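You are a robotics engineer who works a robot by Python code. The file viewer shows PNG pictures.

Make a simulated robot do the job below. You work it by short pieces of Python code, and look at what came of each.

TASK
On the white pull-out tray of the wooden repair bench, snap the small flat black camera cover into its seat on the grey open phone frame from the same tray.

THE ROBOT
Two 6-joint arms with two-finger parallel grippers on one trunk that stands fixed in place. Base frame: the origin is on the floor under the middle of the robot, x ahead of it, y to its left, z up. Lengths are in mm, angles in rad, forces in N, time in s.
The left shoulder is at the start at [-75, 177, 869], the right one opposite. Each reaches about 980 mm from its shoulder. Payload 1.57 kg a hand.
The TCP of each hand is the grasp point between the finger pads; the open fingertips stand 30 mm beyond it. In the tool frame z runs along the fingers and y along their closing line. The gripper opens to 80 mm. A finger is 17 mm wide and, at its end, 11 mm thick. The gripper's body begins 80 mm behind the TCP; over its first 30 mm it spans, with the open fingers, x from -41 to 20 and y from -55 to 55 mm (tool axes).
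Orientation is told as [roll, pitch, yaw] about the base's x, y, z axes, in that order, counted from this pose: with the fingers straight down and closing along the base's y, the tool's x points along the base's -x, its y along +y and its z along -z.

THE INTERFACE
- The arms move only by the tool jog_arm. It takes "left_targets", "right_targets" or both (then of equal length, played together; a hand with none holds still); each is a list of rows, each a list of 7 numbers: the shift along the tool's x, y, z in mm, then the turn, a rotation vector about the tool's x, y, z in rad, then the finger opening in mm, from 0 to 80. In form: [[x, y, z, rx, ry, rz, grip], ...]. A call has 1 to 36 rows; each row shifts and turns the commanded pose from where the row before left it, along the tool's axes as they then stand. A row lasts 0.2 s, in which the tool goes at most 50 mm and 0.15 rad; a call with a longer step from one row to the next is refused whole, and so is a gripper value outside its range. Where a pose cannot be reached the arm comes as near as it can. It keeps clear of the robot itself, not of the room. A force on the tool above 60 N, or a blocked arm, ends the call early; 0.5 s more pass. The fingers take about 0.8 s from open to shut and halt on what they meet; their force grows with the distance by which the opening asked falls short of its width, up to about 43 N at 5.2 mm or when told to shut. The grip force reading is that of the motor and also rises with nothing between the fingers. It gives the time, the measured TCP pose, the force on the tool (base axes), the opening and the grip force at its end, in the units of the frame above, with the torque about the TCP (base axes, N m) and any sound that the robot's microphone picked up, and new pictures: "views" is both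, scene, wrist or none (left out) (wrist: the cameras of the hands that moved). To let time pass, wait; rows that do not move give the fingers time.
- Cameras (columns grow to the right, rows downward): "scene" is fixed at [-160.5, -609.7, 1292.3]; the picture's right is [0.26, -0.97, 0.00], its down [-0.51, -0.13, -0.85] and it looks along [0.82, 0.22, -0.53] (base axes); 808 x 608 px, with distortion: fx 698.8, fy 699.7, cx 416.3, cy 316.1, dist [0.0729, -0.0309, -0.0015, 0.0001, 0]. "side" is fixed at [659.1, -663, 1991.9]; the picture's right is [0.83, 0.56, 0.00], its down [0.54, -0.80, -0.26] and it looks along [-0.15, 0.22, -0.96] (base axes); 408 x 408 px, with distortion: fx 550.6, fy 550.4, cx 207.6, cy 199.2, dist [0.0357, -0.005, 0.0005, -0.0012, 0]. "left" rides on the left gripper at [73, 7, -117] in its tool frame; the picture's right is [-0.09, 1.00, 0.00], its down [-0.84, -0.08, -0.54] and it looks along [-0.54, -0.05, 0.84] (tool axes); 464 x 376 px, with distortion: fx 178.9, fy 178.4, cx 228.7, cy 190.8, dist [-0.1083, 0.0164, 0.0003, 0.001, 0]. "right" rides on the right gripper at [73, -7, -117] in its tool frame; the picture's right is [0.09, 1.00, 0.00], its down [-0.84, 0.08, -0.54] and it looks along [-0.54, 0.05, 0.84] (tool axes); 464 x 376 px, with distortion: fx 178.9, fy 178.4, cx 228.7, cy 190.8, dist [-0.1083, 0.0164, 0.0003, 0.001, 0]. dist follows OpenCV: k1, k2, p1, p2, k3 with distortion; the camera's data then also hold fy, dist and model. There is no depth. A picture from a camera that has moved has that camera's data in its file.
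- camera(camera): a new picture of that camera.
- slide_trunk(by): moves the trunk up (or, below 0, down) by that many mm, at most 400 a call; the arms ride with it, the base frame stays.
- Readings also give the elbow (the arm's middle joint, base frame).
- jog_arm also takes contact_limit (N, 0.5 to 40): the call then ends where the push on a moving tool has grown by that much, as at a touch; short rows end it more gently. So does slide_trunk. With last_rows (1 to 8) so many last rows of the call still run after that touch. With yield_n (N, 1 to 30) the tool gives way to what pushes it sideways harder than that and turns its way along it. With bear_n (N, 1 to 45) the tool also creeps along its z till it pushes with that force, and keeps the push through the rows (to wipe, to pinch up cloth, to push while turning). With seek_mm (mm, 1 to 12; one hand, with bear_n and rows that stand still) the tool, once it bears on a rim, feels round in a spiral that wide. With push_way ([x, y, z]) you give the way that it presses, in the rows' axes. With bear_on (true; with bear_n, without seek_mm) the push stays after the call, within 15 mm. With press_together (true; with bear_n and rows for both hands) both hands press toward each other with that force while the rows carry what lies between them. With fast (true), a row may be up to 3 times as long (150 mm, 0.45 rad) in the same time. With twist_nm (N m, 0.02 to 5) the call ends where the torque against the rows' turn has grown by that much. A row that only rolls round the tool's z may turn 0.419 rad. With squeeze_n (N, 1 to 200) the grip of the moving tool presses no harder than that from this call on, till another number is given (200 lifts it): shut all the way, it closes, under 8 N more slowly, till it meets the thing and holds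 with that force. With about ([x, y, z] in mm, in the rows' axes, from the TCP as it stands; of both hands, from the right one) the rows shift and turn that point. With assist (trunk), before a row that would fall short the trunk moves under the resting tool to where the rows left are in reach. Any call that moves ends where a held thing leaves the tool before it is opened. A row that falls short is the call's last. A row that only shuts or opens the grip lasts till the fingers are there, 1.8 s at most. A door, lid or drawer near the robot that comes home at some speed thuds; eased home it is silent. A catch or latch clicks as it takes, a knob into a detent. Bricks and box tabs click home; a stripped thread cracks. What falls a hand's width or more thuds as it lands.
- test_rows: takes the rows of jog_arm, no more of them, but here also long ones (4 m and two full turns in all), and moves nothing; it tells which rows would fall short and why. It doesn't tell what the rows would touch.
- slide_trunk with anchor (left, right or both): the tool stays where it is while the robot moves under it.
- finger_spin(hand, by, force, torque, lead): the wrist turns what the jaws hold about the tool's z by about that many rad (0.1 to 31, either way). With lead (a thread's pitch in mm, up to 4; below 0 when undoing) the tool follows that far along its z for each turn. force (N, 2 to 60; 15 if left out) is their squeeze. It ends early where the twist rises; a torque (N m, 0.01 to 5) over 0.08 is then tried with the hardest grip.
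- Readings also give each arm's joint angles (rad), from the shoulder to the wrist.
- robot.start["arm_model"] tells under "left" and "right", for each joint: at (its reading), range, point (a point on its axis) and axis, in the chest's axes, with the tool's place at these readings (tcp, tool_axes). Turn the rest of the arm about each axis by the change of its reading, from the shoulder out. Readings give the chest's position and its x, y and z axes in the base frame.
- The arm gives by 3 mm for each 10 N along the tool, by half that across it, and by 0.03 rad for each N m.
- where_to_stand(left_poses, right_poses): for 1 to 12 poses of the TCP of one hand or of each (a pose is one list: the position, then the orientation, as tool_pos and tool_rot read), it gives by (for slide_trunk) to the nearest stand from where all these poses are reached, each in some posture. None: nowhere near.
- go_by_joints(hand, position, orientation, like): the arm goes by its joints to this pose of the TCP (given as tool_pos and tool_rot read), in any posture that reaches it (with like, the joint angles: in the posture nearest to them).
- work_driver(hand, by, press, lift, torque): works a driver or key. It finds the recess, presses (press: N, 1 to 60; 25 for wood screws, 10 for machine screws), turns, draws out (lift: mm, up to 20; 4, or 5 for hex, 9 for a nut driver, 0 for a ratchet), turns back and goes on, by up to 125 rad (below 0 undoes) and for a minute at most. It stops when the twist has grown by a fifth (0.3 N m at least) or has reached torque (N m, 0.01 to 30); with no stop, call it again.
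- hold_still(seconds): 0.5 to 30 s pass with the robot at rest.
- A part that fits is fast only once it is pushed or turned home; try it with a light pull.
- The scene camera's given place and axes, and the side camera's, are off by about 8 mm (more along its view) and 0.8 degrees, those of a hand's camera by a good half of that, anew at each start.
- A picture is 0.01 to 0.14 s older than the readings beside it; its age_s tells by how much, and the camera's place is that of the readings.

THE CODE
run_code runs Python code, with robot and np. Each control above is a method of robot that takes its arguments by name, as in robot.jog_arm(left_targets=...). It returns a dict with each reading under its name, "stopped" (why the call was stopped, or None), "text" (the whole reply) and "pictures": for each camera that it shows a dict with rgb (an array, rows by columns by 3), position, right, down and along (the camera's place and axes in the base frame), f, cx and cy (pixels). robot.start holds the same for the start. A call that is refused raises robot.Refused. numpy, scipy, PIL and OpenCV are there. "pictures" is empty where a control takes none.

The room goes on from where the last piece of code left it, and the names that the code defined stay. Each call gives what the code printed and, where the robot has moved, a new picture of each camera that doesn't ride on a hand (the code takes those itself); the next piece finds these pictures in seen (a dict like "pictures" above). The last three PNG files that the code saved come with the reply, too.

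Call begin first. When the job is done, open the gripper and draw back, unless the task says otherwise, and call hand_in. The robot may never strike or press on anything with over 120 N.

Request:
begin()

```text
The code runs in /workdir/runs/start0.
time_s: 0.0
left_tool_pos: [479.2, -52.3, 971.1]
left_tool_rot: [0.001, 0.0, 0.0]
left_wrist_force: [0.0, 0.2, 0.0]
left_wrist_torque: [-0.01, 0.0, 0.0]
left_gripper_width: 80.1
left_grip_force: 0.1
left_joint angles: [-0.445, 0.4, 0.0, 1.218, -0.087, 1.391, 0.454]
left_elbow: [107.0, 118.9, 1155.2]
right_tool_pos: [270.2, -356.3, 982.5]
right_tool_rot: [0.001, 0.0, -0.001]
right_wrist_force: [0.4, -0.6, -0.2]
right_wrist_torque: [0.05, -0.01, 0.0]
right_gripper_width: 80.1
right_grip_force: 0.1
right_joint angles: [0.585, -0.251, 0.0, 1.375, 0.112, 1.405, -0.593]
right_elbow: [-75.1, -129.7, 1209.9]
trunk travel left (down, up): [-150.0, 178.0]
chest position: [-103.6, 0.8, 875.2]
chest axes: [[0.9802, 0.0, -0.198], [0.0, 1.0, 0.0], [0.198, 0.0, 0.9802]]
at 0 s; pictures: scene, side
```

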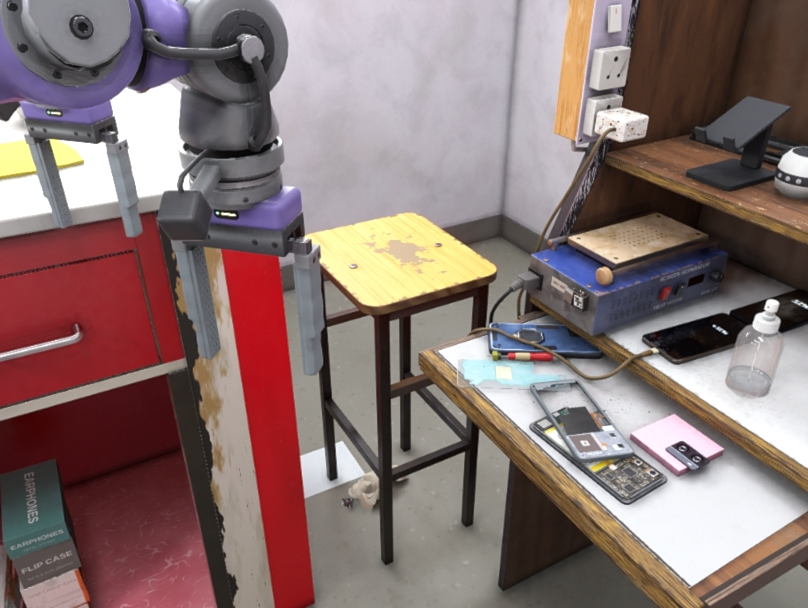

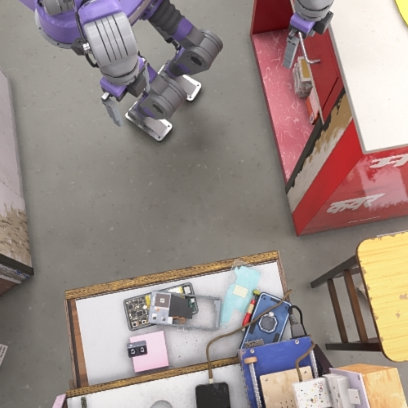

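```python
import cv2, json
from PIL import Image
s=robot.start
print(s.keys())
for k,p in s['pictures'].items():
    print(k,{a:(b if a!='rgb' else b.shape) for a,b in p.items()})
print(s['arm_model'])
def crop(p,x0,y0,x1,y1,sc,name):
    im=Image.fromarray(p['rgb'] if isinstance(p,dict) else p).crop((x0,y0,x1,y1)).resize((int((x1-x0)*sc),int((y1-y0)*sc)),Image.LANCZOS)
    im.save(name)
crop(s['pictures']['scene'],500,350,760,520,5,'a.png')
crop(s['pictures']['side'],100,260,260,390,7,'b.png')
```

```text
dict_keys(['stopped', 'text', 'time_s', 'left_tool_pos', 'left_tool_rot', 'left_wrist_force', 'left_wrist_torque', 'left_gripper_width', 'left_grip_force', 'left_joint angles', 'left_elbow', 'right_tool_pos', 'right_tool_rot', 'right_wrist_force', 'right_wrist_torque', 'right_gripper_width', 'right_grip_force', 'right_joint angles', 'right_elbow', 'trunk travel left (down, up)', 'chest position', 'chest axes', 'pictures', 'arm_model'])
scene {'position': array([-160.5, -609.7, 1292.3]), 'right': array([ 0.2556, -0.9668,  0.    ]), 'down': array([-0.5079, -0.1343, -0.8509]), 'along': array([ 0.8226,  0.2175, -0.5254]), 'f': 698.8, 'cx': 416.3, 'cy': 316.1, 'fy': 699.7, 'dist': array([ 0.0729, -0.0309, -0.0015,  0.0001,  0.    ]), 'model': 'radial', 'age_s': 0.11, 'rgb': (608, 808, 3)}
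right {'position': array([ 195.2, -364.5, 1100. ]), 'right': array([-9.270e-02,  9.957e-01, -8.000e-04]), 'down': array([0.8368, 0.0784, 0.5418]), 'along': array([ 0.5396,  0.0495, -0.8405]), 'f': 178.9, 'cx': 228.7, 'cy': 190.8, 'fy': 178.4, 'dist': array([-0.1083,  0.0164,  0.0003,  0.001 ,  0.    ]), 'model': 'radial', 'age_s': 0.026, 'rgb': (376, 464, 3)}
left {'position': array([ 404.6,  -45.6, 1089.4]), 'right': array([8.98e-02, 9.96e-01, 4.00e-04]), 'down': array([ 0.8365, -0.0756,  0.5428]), 'along': array([ 0.5407, -0.0483, -0.8399]), 'f': 178.9, 'cx': 228.7, 'cy': 190.8, 'fy': 178.4, 'dist': array([-0.1083,  0.0164,  0.0003,  0.001 ,  0.    ]), 'model': 'radial', 'age_s': 0.028, 'rgb': (376, 464, 3)}
side {'position': array([ 659.1, -663. , 1991.9]), 'right': array([0.8256, 0.5642, 0.    ]), 'down': array([ 0.5444, -0.7966, -0.263 ]), 'along': array([-0.1484,  0.2171, -0.9648]), 'f': 550.6, 'cx': 207.6, 'cy': 199.2, 'fy': 550.4, 'dist': array([ 0.0357, -0.005 ,  0.0005, -0.0012,  0.    ]), 'model': 'radial', 'age_s': 0.074, 'rgb': (408, 408, 3)}
{'left': {'at': [-0.44523, 0.4002, 0.0, 1.21772, -0.08692, 1.39103, 0.45326], 'range': [[-2.25147, 2.25147], [-0.90757, 1.46608], [0.0, 0.0], [0.48869, 2.9147], [-2.86234, 2.86234], [-2.00713, 2.00713], [-3.00197, 3.00197]], 'point': [[30.0, 176.6, -161.9], [30.0, 176.6, 0.0], [66.2, 159.3, 94.8], [150.7, 119.0, 316.1], [418.9, -9.1, 425.6], [509.2, -52.2, 425.6], [522.1, -52.2, 361.9]], 'axis': [[0.0, 0.0, 1.0], [0.0, 0.0, 0.0], [0.0, 0.0, 0.0], [0.0, 0.0, 0.0], [-0.9025, 0.4308, 0.0], [0.4291, 0.8991, 0.0868], [-0.1982, 0.0, 0.9802]], 'slides': [False, False, False, False, False, False, False], 'tcp': [552.8, -52.2, 210.0], 'tool_axes': [[-0.9802, 0.0, -0.1982], [0.0, 1.0, 0.0], [0.1982, 0.0, -0.9802]]}, 'right': {'at':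 [0.58451, -0.25098, 0.0, 1.37497, 0.111, 1.40482, -0.59376], 'range': [[-2.25147, 2.25147], [-0.90757, 1.46608], [0.0, 0.0], [0.48869, 2.9147], [-2.86234, 2.86234], [-2.00713, 2.00713], [-3.00197, 3.00197]], 'point': [[30.0, -176.6, -161.9], [30.0, -176.6, 0.0], [8.7, -162.5, 99.7], [-41.1, -129.5, 332.5], [218.1, -301.0, 394.1], [301.5, -356.2, 394.1], [314.4, -356.2, 330.4]], 'axis': [[0.0, 0.0, -1.0], [0.0, 0.0, 0.0], [0.0, 0.0, 0.0], [0.0, 0.0, 0.0], [0.834, -0.5518, 0.0], [0.5484, 0.8289, 0.1108], [0.1981, 0.0, -0.9802]], 'slides': [False, False, False, False, False, False, False], 'tcp': [345.1, -356.2, 178.4], 'tool_axes': [[-0.9802, 0.0, -0.1981], [0.0, 1.0, 0.0], [0.1981, 0.0, -0.9802]]}}
at 0 s; pictures: a.png, b.png
```

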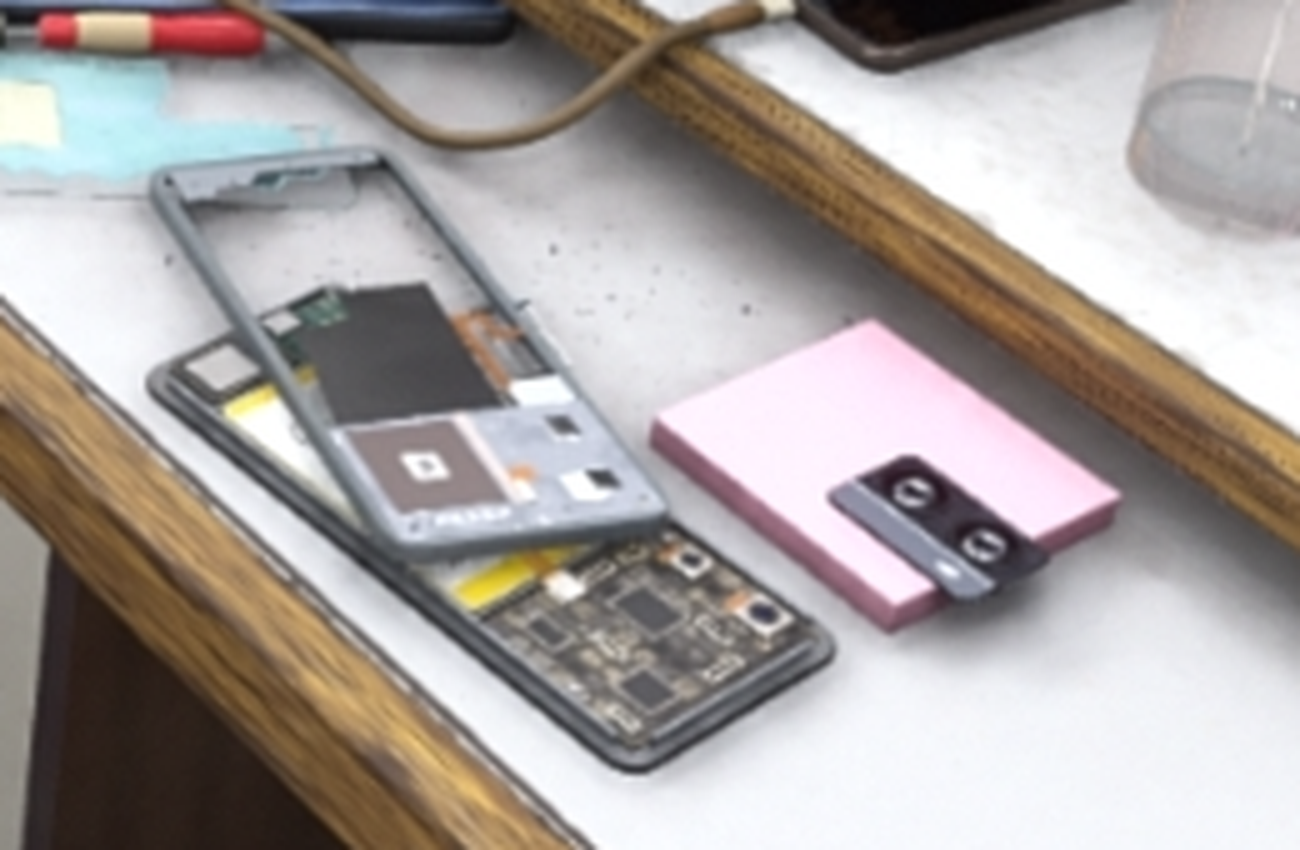

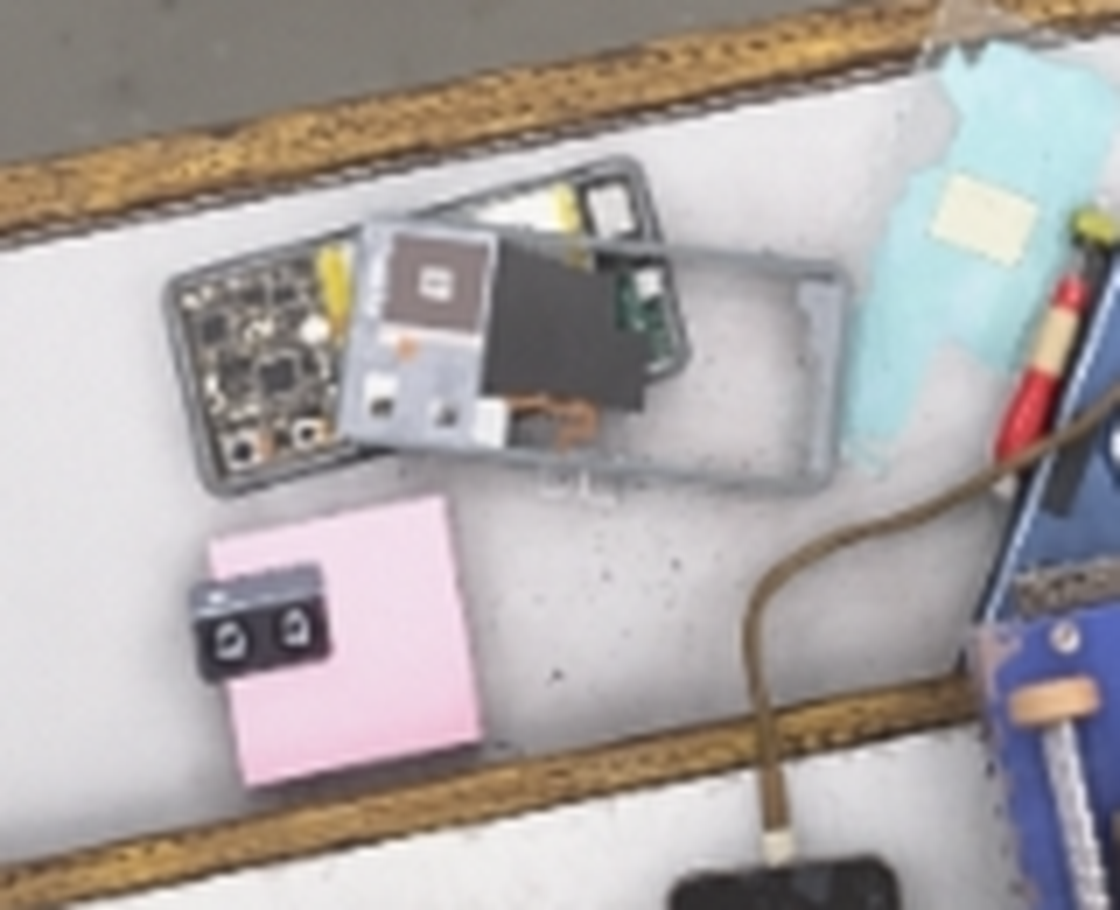

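```python
from scipy.spatial.transform import Rotation as Rot
def K(p): return np.array([[p['f'],0,p['cx']],[0,p['fy'],p['cy']],[0,0,1.]])
def CR(p):
    M=np.array([p['right'],p['down'],p['along']],float).T
    u,_,vt=np.linalg.svd(M); return u@vt
def ray(p,uv):
    n=cv2.undistortPointsIter(np.array([[uv]],float),K(p),np.array(p['dist'],float),None,None,(3,100,1e-9))[0,0]
    d=CR(p)@np.array([n[0],n[1],1.]); return np.array(p['position'],float),d/np.linalg.norm(d)
def onz(p,uv,z):
    o,d=ray(p,uv); return o+d*(z-o[2])/d[2]
def proj(p,X):
    X=np.atleast_2d(np.array(X,float)); c=(X-p['position'])@CR(p)
    return cv2.projectPoints(c,np.zeros(3),np.zeros(3),K(p),np.array(p['dist'],float))[0][:,0]
def tri(obs):
    A=np.zeros((3,3));b=np.zeros(3);rs=[]
    for p,uv in obs:
        o,d=ray(p,uv);M=np.eye(3)-np.outer(d,d);A+=M;b+=M@o;rs.append((o,M))
    X=np.linalg.solve(A,b); return X,[round(float(np.linalg.norm(M@(X-o))),2) for o,M in rs]
np.set_printoptions(precision=2,suppress=True,linewidth=150)
S0=s['pictures']['scene'];D0=s['pictures']['side']
a=lambda x,y:(500+x/5-.5,350+y/5-.5)
b=lambda x,y:(100+x/7-.5,260+y/7-.5)
for n,u,v in [('lens1',a(914,492),b(296,628)),('lens2',a(985,545),b(231,641)),('pad1',a(652,418),b(443,495)),('pad2',a(870,319),b(482,738)),('pad3',a(1122,493),b(247,786)),('pad4',a(892,604),b(208,541)),('qr',a(424,466),b(436,284)),('h1',a(563,425),b(446,412)),('h2',a(598,480),b(381,405)),('fr1',a(160,175),b(845,265)),('fr2',a(378,152),b(828,490)),('ph1',a(635,765),b(168,280))]:
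    print(n,tri([(S0,u),(D0,v)]))
for n,u,v in [('traycorner',(420,352),(278,251)),('traycorner2',(693,586),(75,299))]:
    print(n,tri([(S0,u),(D0,v)]))
Image.fromarray(np.hstack([s['pictures']['left']['rgb'],s['pictures']['right']['rgb']])).resize((1856,752),Image.LANCZOS).save('a.png')
```

```text
lens1 (array([ 536.48, -749.66,  713.94]), [4.92, 4.92])
lens2 (array([ 521.69, -764.42,  714.07]), [4.88, 4.88])
pad1 (array([ 551.18, -690.13,  710.95]), [5.05, 5.05])
pad2 (array([ 604.88, -743.58,  710.96]), [4.79, 4.79])
pad3 (array([ 551.68, -797.25,  711.83]), [5.11, 5.11])
pad4 (array([ 497.21, -743.44,  712.67]), [4.4, 4.4])
qr (array([ 511.15, -636.89,  717.39]), [4.82, 4.82])
h1 (array([ 537.25, -668.48,  715.55]), [5.17, 5.17])
h2 (array([ 518.67, -677.72,  715.93]), [4.39, 4.39])
fr1 (array([ 617.91, -558.92,  711.97]), [7.46, 7.46])
fr2 (array([ 653.23, -618.24,  704.75]), [4.66, 4.66])
ph1 (array([ 436.2 , -686.23,  707.47]), [6.04, 6.04])
traycorner (array([ 670.56, -389.55,  700.47]), [6.14, 6.14])
traycorner2 (array([ 343.09, -747.92,  707.19]), [6.3, 6.3])
at 0 s; pictures: a.png
```

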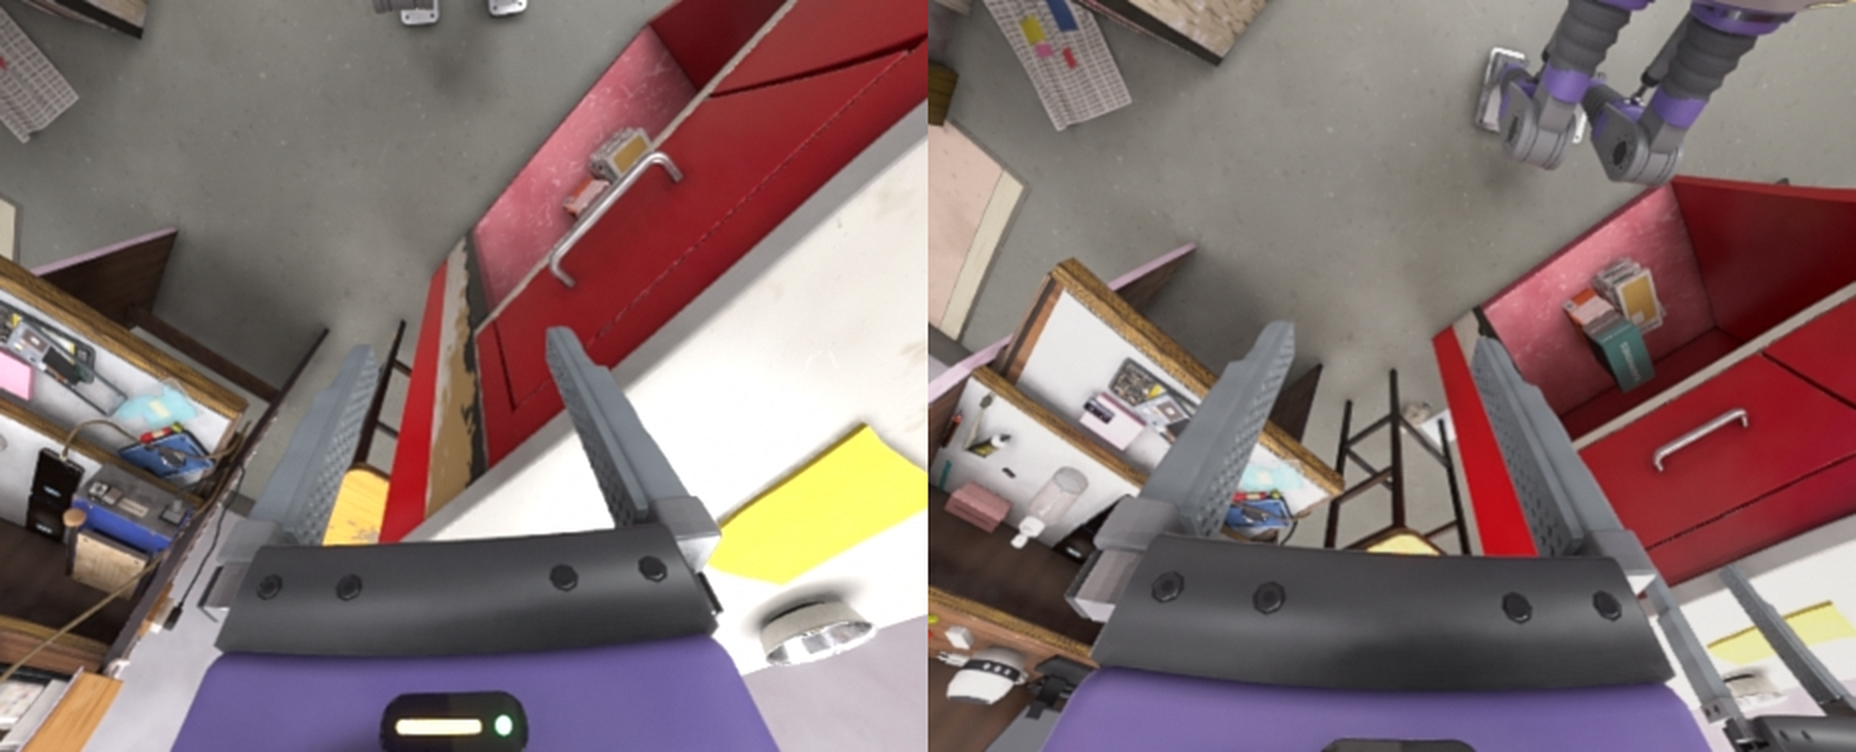

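```python
R0=np.diag([-1.,1,-1])
def Rt(rpy): return Rot.from_euler('xyz',rpy).as_matrix()@R0
last=dict(s)
def pose(h='right',r=None):
    r=r or last
    return np.array(r[h+'_tool_pos'],float),Rt(r[h+'_tool_rot'])
def mkrows(p0,Ra,p1,Rb,g,step=30,astep=0.1,n=None):
    p1=np.array(p1,float)
    rv=Rot.from_matrix(Ra.T@Rb).as_rotvec()
    n=n or max(1,int(np.ceil(max(np.linalg.norm(p1-p0)/step,np.linalg.norm(rv)/astep))))
    rows=[];R=Ra.copy()
    for i in range(n):
        rows.append([float(v) for v in list(R.T@((p1-p0)/n))+list(rv/n)+[g]])
        R=R@Rot.from_rotvec(rv/n).as_matrix()
    return rows
def rep(r,h='right'):
    print('t',r['time_s'],'pos',r[h+'_tool_pos'],'rot',r[h+'_tool_rot'],'F',r[h+'_wrist_force'],'T',r[h+'_wrist_torque'],'w',r[h+'_gripper_width'],'gf',r[h+'_grip_force'],'stop',r['stopped'])
def jog(rows,h='right',**k):
    global last
    r=robot.jog_arm(**{h+'_targets':rows},**k); last=r; rep(r,h); return r
def goto(p,rpy,g,h='right',step=30,astep=0.1,n=None,**k):
    p0,Ra=pose(h)
    return jog(mkrows(p0,Ra,p,Rt(rpy),g,step,astep,n),h,**k)
print('bottle base',tri([(S0,(748,382)),(D0,(161,408))]))
print('desk edge',onz(S0,(700,405),745),onz(D0,(150,378),745))
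print('cable',tri([(S0,(655,351)),(D0,(211,381))]))
for z in (900,950,1000,1050): print('shelf',z,onz(S0,(608,152),z),onz(S0,(807,218),z))
print('socket',tri([(S0,(622,115)),(D0,(312,392))]))
d=np.deg2rad
for yaw in (-45,45,-135):
    print(yaw,robot.where_to_stand(right_poses=[[528,-755,744,0,0,d(yaw)],[528,-673,746,0,0,d(yaw-17)],[528,-755,830,0,0,d(yaw)]])['text'])
    p0,Ra=pose()
    rows=mkrows(p0,Ra,[490,-680,880],Rt([0,0,d(yaw)]),80)
    rows+=mkrows(np.array([490,-680,880.]),Rt([0,0,d(yaw)]),[528,-755,744],Rt([0,0,d(yaw)]),80)
    print(robot.test_rows(right_targets=rows)['text'])
```

```text
bottle base (array([ 643.07, -823.48,  749.39]), [8.0, 8.0])
desk edge [ 584.79 -771.85  745.  ] [ 589.91 -780.69  745.  ]
cable (array([ 701.19, -717.85,  739.2 ]), [5.63, 5.63])
shelf 900 [1047.94 -626.49  900.  ] [ 829.8  -891.49  900.  ]
shelf 950 [ 893.92 -624.35  950.  ] [ 703.58 -855.57  950.  ]
shelf 1000 [ 739.9  -622.21 1000.  ] [ 577.36 -819.66 1000.  ]
shelf 1050 [ 585.88 -620.07 1050.  ] [ 451.15 -783.74 1050.  ]
socket (array([ 840.14, -627.41, 1019.79]), [6.88, 6.88])
-45 by: None
right hand would fall short: row 13, 14, 15, 16, 17, 18, 19, 20 (row 13: the arm is stretched; short by 24.0 mm and 0.052 rad; no clear posture reaches the last pose from here; with assist the robot looks for a place from which the rows are in reach)
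45 by: None
right hand would fall short: row 13, 14, 15, 16, 17, 18, 19, 20 (row 13: the arm is stretched; short by 24.0 mm and 0.052 rad; no clear posture reaches the last pose from here; with assist the robot looks for a place from which the rows are in reach)
-135 by: None
right hand would fall short: row 22, 23, 24, 25, 26, 27, 28, 29, 30 (row 22: the arm is stretched; short by 17.0 mm and 0.105 rad; no clear posture reaches the last pose from here; with assist the robot looks for a place from which the rows are in reach)
at 0 s; pictures: scene, side
```

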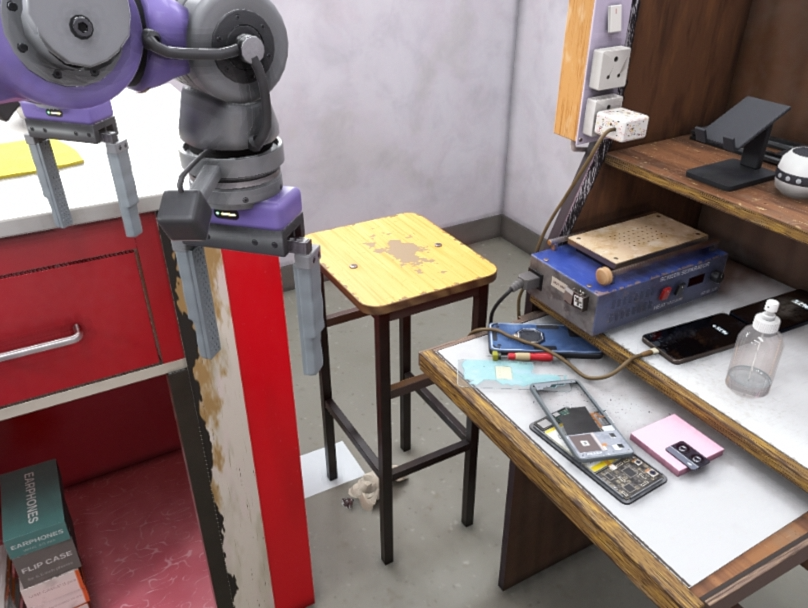

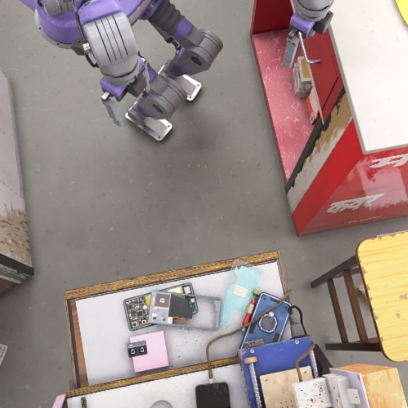

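```python
def rpy_of(R): return [float(v) for v in Rot.from_matrix(R@R0.T).as_euler('xyz')]
def Rlean(yaw,tilt,roll=0):
    # yaw about z; fingers lean toward the heading (away from camera) by tilt
    return Rot.from_euler('z',yaw).as_matrix()@Rot.from_euler('y',-tilt).as_matrix()@Rot.from_euler('x',roll).as_matrix()@R0
for name,P,yaw in (('cover',np.array([528,-755,714.]),-45),('seat',np.array([528,-673,716.]),-60)):
  for t in (0,10,15,20,25,30,35,40,50,60):
    R=Rlean(d(yaw),d(t)); tcp=P-R[:,2]*28
    print(name,t,robot.where_to_stand(right_poses=[[float(v) for v in tcp]+rpy_of(R)])['text'])
```

```text
cover 0 by: None
cover 10 by: None
cover 15 by: None
cover 20 by: None
cover 25 by: None
cover 30 by: 100.0
cover 35 by: 100.0
cover 40 by: 100.0
cover 50 by: 0.0
cover 60 by: 0.0
seat 0 by: None
seat 10 by: None
seat 15 by: 100.0
seat 20 by: 100.0
seat 25 by: 100.0
seat 30 by: 100.0
seat 35 by: 100.0
seat 40 by: 100.0
seat 50 by: 0.0
seat 60 by: 0.0
at 0 s; pictures: scene, side
```

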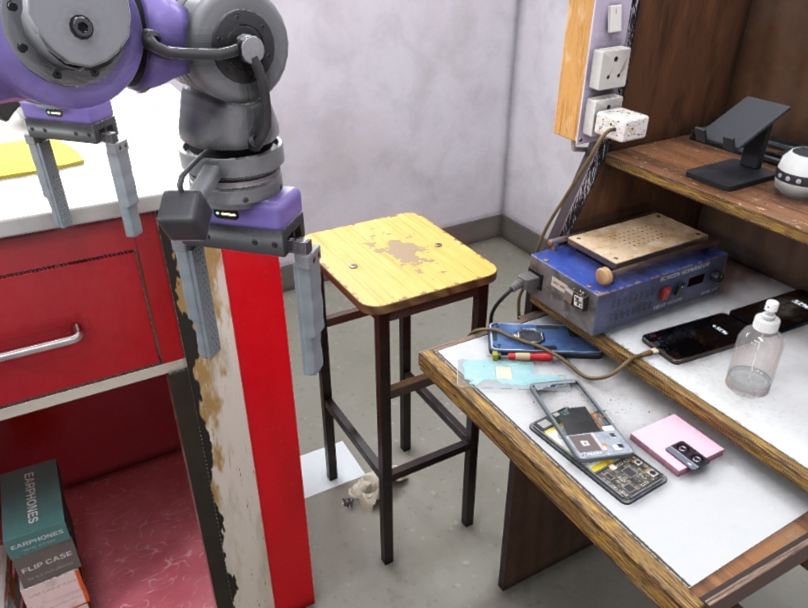

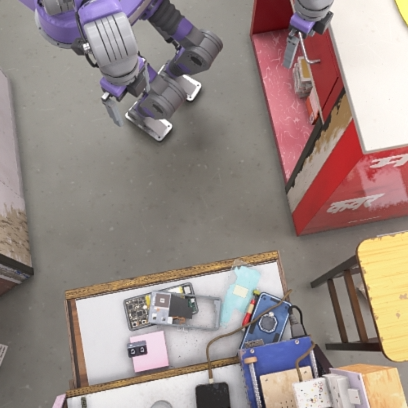

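```python
r=robot.slide_trunk(by=100); last=r; print(r['text'])
for name,P,yaw in (('cover',np.array([528,-755,714.]),-47),('seat',np.array([528,-673,716.]),-61)):
  for t in (25,28,30,35,40,45):
    R=Rlean(d(yaw),d(t)); tcp=P-R[:,2]*28
    Rf=R@Rot.from_euler('z',np.pi).as_matrix()
    print(name,t,robot.where_to_stand(right_poses=[[float(v) for v in tcp]+rpy_of(R)])['text'],'| flipped',robot.where_to_stand(right_poses=[[float(v) for v in tcp]+rpy_of(Rf)])['text'])
```

```text
time_s: 1.8
left_tool_pos: [478.0, -52.1, 1071.0]
left_tool_rot: [0.001, 0.0, 0.0]
left_wrist_force: [-0.1, 0.3, 1.0]
left_wrist_torque: [0.03, -0.01, -0.02]
left_gripper_width: 80.1
left_grip_force: 0.0
left_joint angles: [-0.443, 0.391, 0.0, 1.278, -0.07, 1.426, 0.449]
left_elbow: [107.5, 119.7, 1260.3]
right_tool_pos: [269.5, -356.1, 1081.3]
right_tool_rot: [0.001, 0.0, -0.001]
right_wrist_force: [0.0, -0.4, -0.1]
right_wrist_torque: [-0.01, -0.04, -0.04]
right_gripper_width: 80.1
right_grip_force: 0.0
right_joint angles: [0.579, -0.248, 0.0, 1.403, 0.089, 1.436, -0.586]
right_elbow: [-80.3, -128.2, 1302.3]
trunk travel left (down, up): [-250.0, 78.0]
chest position: [-93.7, 0.0, 969.2]
chest axes: [[0.9871, 0.0, -0.1599], [0.0, 1.0, 0.0001], [0.1599, -0.0001, 0.9871]]
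cover 25 by: None | flipped by: None
cover 28 by: 0.0 | flipped by: None
cover 30 by: 0.0 | flipped by: None
cover 35 by: 0.0 | flipped by: None
cover 40 by: 0.0 | flipped by: None
cover 45 by: 0.0 | flipped by: None
seat 25 by: 0.0 | flipped by: 0.0
seat 28 by: 0.0 | flipped by: 0.0
seat 30 by: 0.0 | flipped by: 0.0
seat 35 by: 0.0 | flipped by: 0.0
seat 40 by: 0.0 | flipped by: 0.0
seat 45 by: 0.0 | flipped by: 0.0
at 2 s; pictures: scene, side
```

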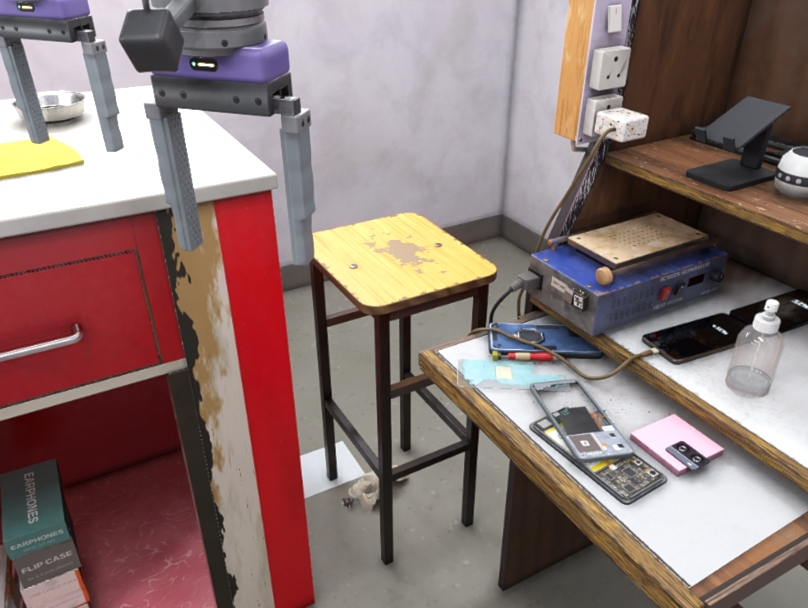

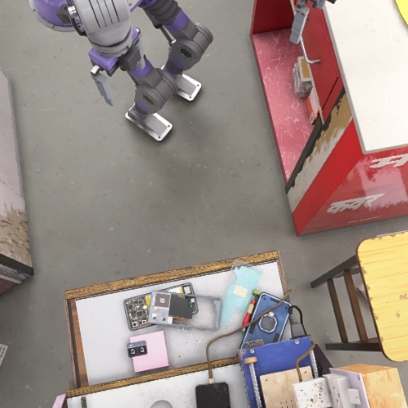

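```python
import pickle
PICS={}
def gotoR(p,R,g,h='right',step=30,astep=0.1,n=None,**k):
    p0,Ra=pose(h)
    return jog(mkrows(p0,Ra,p,R,g,step,astep,n),h,**k)
def tipgo(P,R,g,**k): return gotoR(np.array(P,float)-30*R[:,2],R,g,**k)
def snap(name,cam='right'):
    r=robot.camera(camera=cam); p=r['pictures'][cam]; p['tp'],p['tR']=pose(); PICS[name]=p; return p
def big(p,name,sc=3): crop(p,0,0,p['rgb'].shape[1],p['rgb'].shape[0],sc,name)
tipgo([470,-640,880],Rlean(d(-47),d(15)),80,step=35)
tipgo([510,-690,800],Rlean(d(-47),d(22)),80,step=20)
big(snap('v1'),'a.png')
```

```text
t 4.5 pos [463.4, -634.3, 909.5] rot [0.001, -0.263, -0.824] F [-0.3, -0.5, -0.5] T [0.0, 0.01, 0.0] w 80.1 gf 0.0 stop None
t 6.1 pos [502.8, -682.6, 827.6] rot [-0.002, -0.38, -0.816] F [-0.7, -0.2, 0.2] T [-0.04, -0.03, 0.03] w 80.1 gf 0.1 stop None
at 6 s; pictures: scene, side, a.png
```

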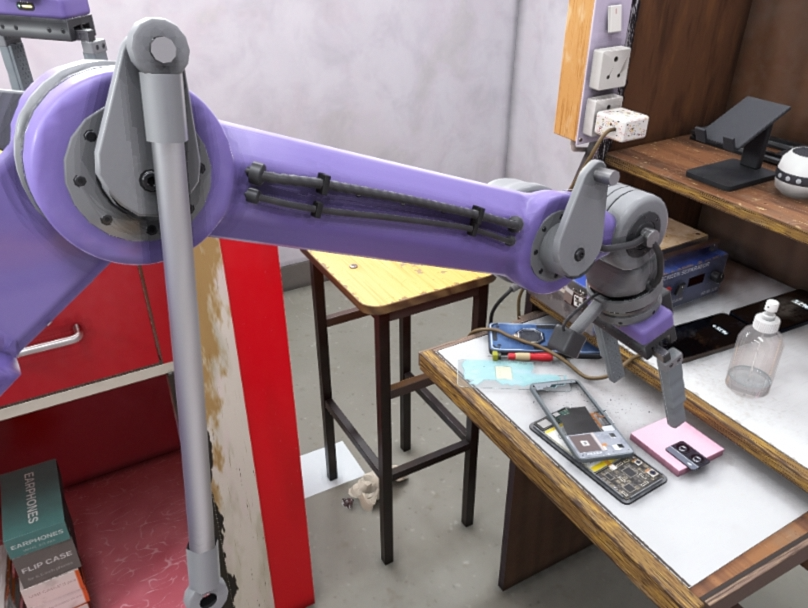

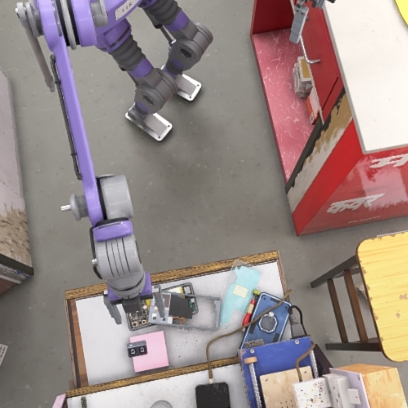

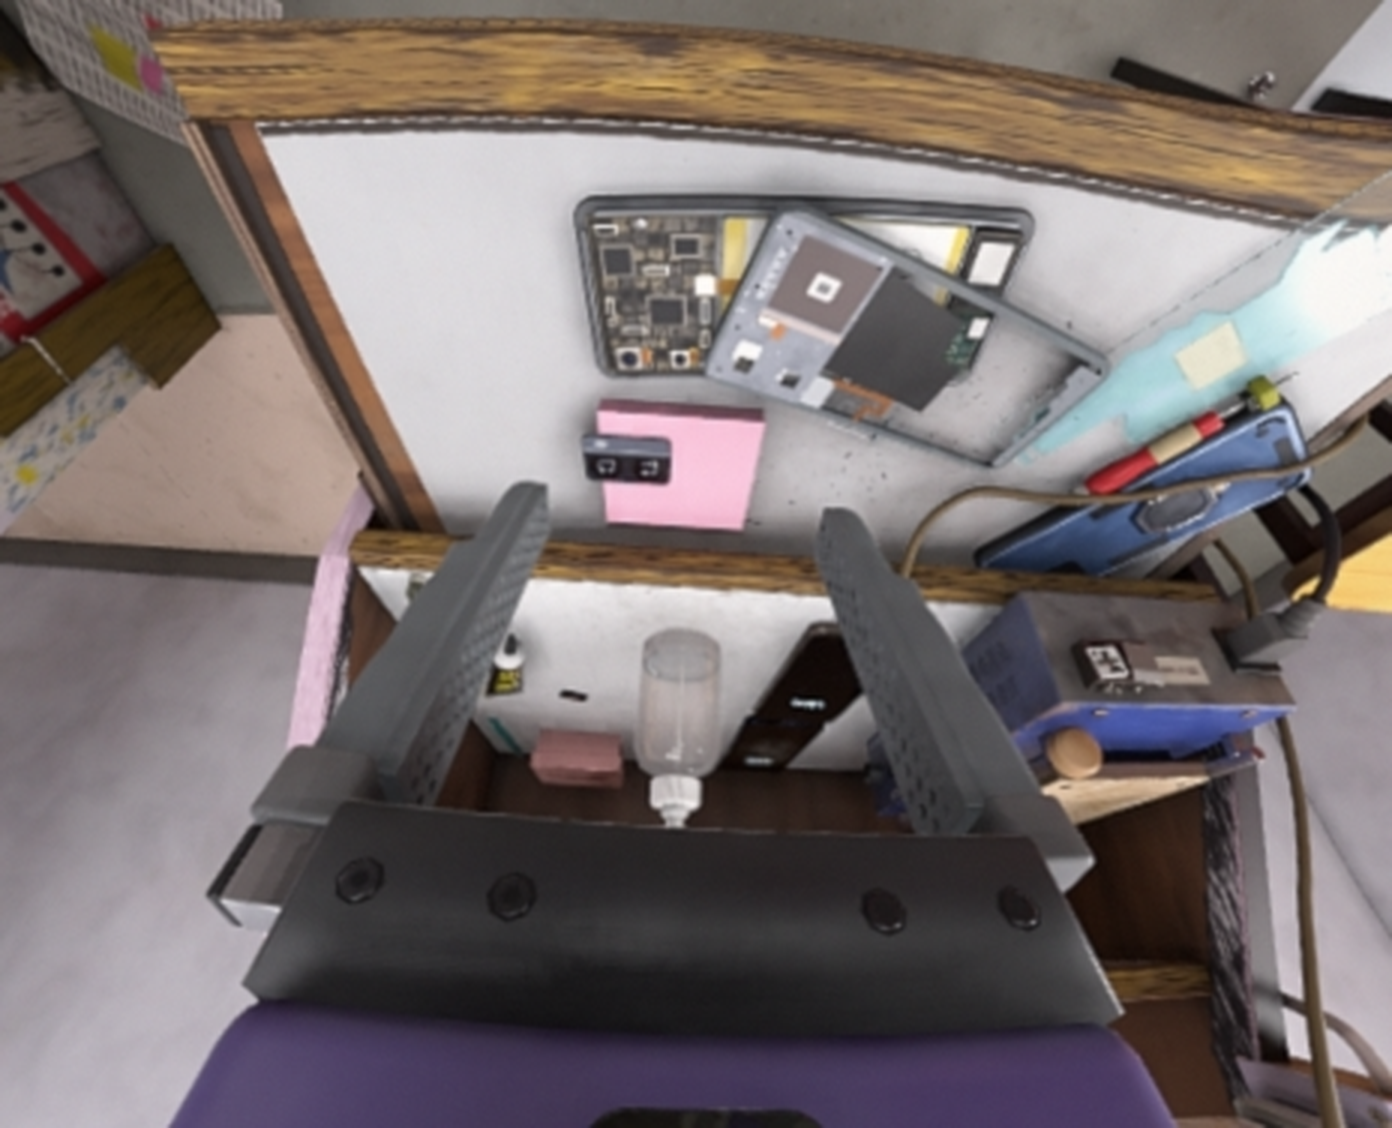

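```python
def ortho(p,c,yaw,z,half=(45,35),ppm=12,interp=cv2.INTER_CUBIC):
    # top view; picture right = direction yaw, picture up = yaw+90deg
    ex=np.array([np.cos(yaw),np.sin(yaw),0]);ey=np.array([-np.sin(yaw),np.cos(yaw),0])
    W,H=int(2*half[0]*ppm),int(2*half[1]*ppm)
    u,v=np.meshgrid((np.arange(W)-W/2)/ppm,(H/2-np.arange(H))/ppm)
    X=np.array([c[0],c[1],z])+u[...,None]*ex+v[...,None]*ey
    cc=(X-p['position'])@CR(p); x=cc[...,0]/cc[...,2];y=cc[...,1]/cc[...,2]
    k1,k2,p1,p2,k3=p['dist'];r2=x*x+y*y;f=1+k1*r2+k2*r2*r2
    mx=(x*f+2*p1*x*y+p2*(r2+2*x*x))*p['f']+p['cx'];my=(y*f+p1*(r2+2*y*y)+2*p2*x*y)*p['fy']+p['cy']
    return cv2.remap(p['rgb'],mx.astype('f4'),my.astype('f4'),interp)
tipgo([545,-735,765],Rlean(d(-55),d(30)),80,step=12)
p=snap('v2');big(p,'a.png')
crop(p,150,60,330,200,7,'b.png')
```

```text
t 7.6 pos [537.9, -722.8, 791.1] rot [-0.001, -0.526, -0.956] F [-0.4, -0.5, -0.1] T [-0.01, -0.03, 0.01] w 80.1 gf 0.1 stop None
at 8 s; pictures: scene, side, a.png, b.png
```

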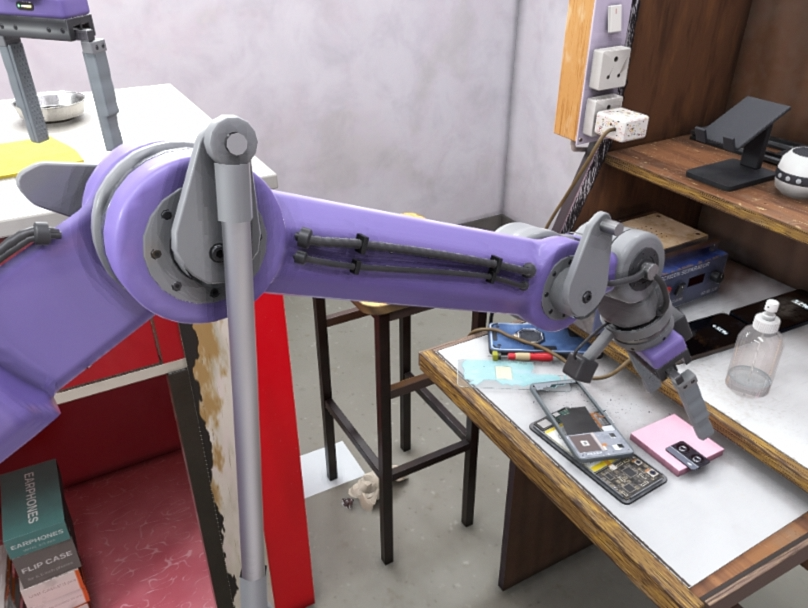

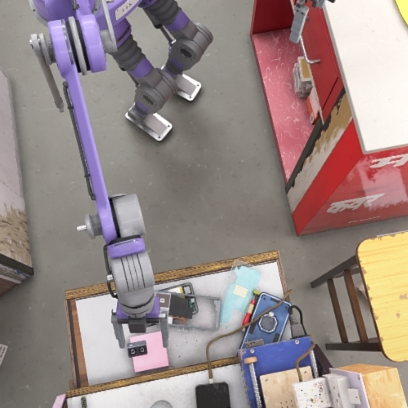

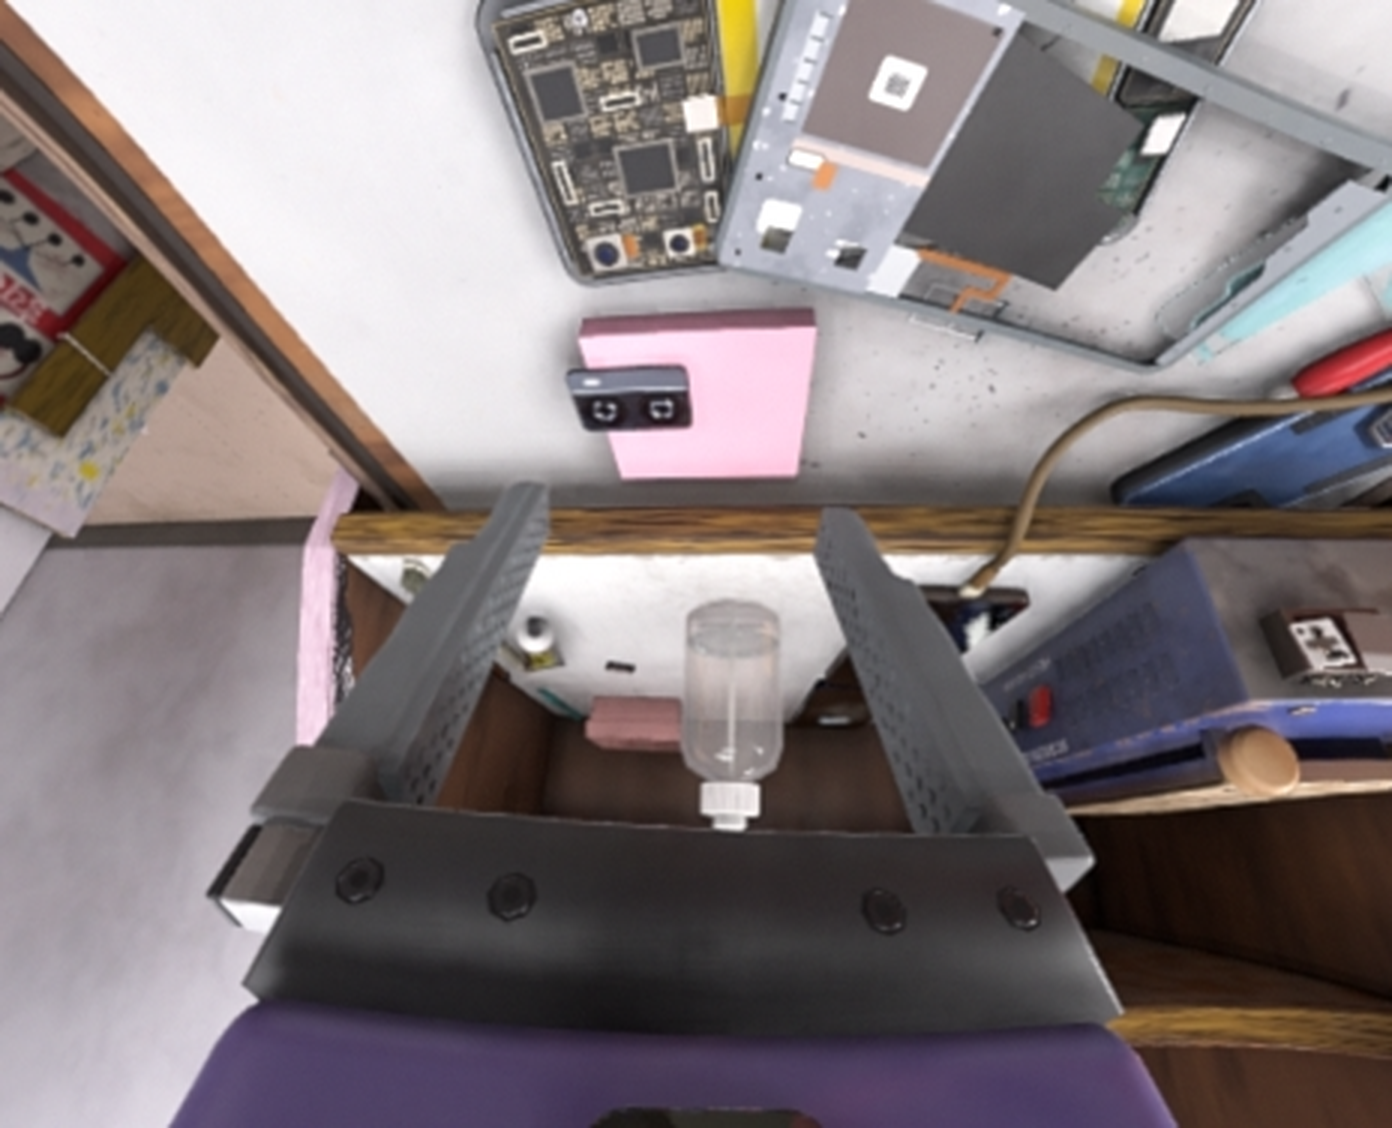

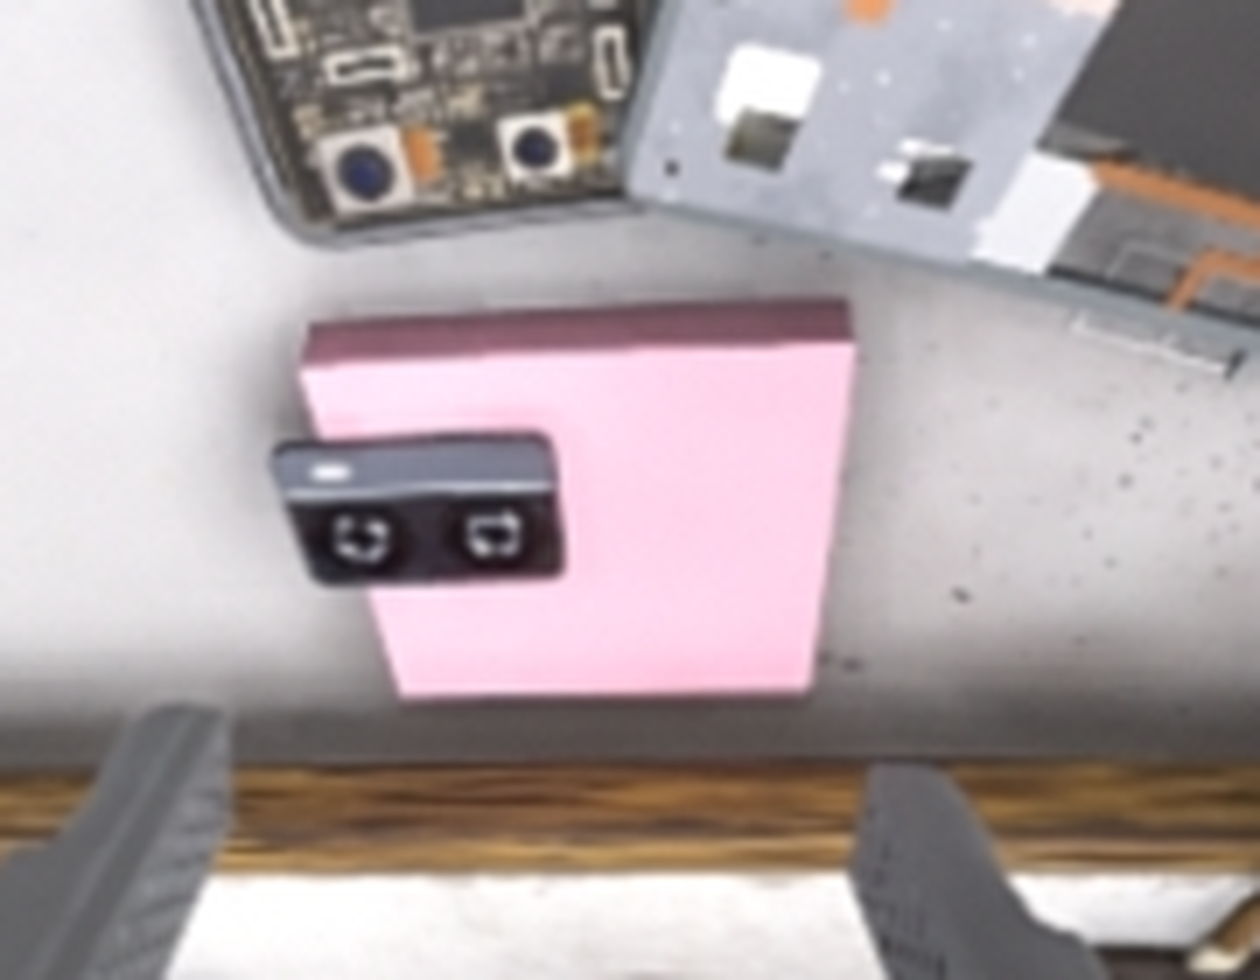

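```python
views=[('v3',[560,-725,760],-61,38),('v4',[530,-690,760],-61,22),('v5',[500,-720,760],-30,25),('v6',[520,-700,770],-90,22),('v7',[490,-640,790],-47,5),('v8',[515,-660,780],-5,15)]
for nm,P,y,t in views:
    R=Rlean(d(y),d(t)); p0,Ra=pose()
    rows=mkrows(p0,Ra,np.array(P)-30*R[:,2],R,80,15,0.08)
    tx=robot.test_rows(right_targets=rows)['text']; print(nm,tx)
    if 'short' in tx and 'would fall short' in tx: continue
    jog(rows); snap(nm)
ims=[ortho(PICS[k],(528,-700),d(43+180),716,half=(80,85),ppm=3) for k in PICS]
while len(ims)%4: ims.append(ims[0]*0)
Image.fromarray(np.vstack([np.hstack(ims[i:i+4]) for i in range(0,len(ims),4)])).save('a.png')
```

```text
v3 every row is in reach
t 8.6 pos [551.6, -708.0, 784.5] rot [0.008, -0.664, -1.074] F [-0.4, 0.6, -0.3] T [-0.01, 0.03, -0.03] w 80.1 gf 0.0 stop None
v4 every row is in reach
t 9.7 pos [523.5, -678.6, 788.7] rot [-0.004, -0.386, -1.062] F [-0.2, -0.2, 0.1] T [0.0, -0.01, -0.01] w 80.1 gf 0.2 stop None
v5 every row is in reach
t 11.5 pos [489.0, -715.5, 786.0] rot [0.002, -0.433, -0.525] F [-1.1, -0.9, 0.8] T [0.01, 0.02, -0.03] w 80.1 gf 0.0 stop None
v6 every row is in reach
t 14.7 pos [521.8, -688.1, 795.9] rot [0.005, -0.39, -1.572] F [-0.9, -0.4, 0.5] T [-0.04, 0.03, -0.04] w 80.1 gf 0.0 stop None
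v7 every row is in reach
t 17.3 pos [486.6, -637.0, 823.3] rot [0.001, -0.086, -0.82] F [0.0, -0.4, 1.8] T [-0.01, 0.03, -0.02] w 80.1 gf 0.1 stop None
v8 every row is in reach
t 19.8 pos [508.5, -661.1, 806.3] rot [0.001, -0.256, -0.087] F [1.0, -0.9, 0.5] T [0.03, -0.01, 0.02] w 80.1 gf 0.0 stop None
at 20 s; pictures: scene, side, a.png
```

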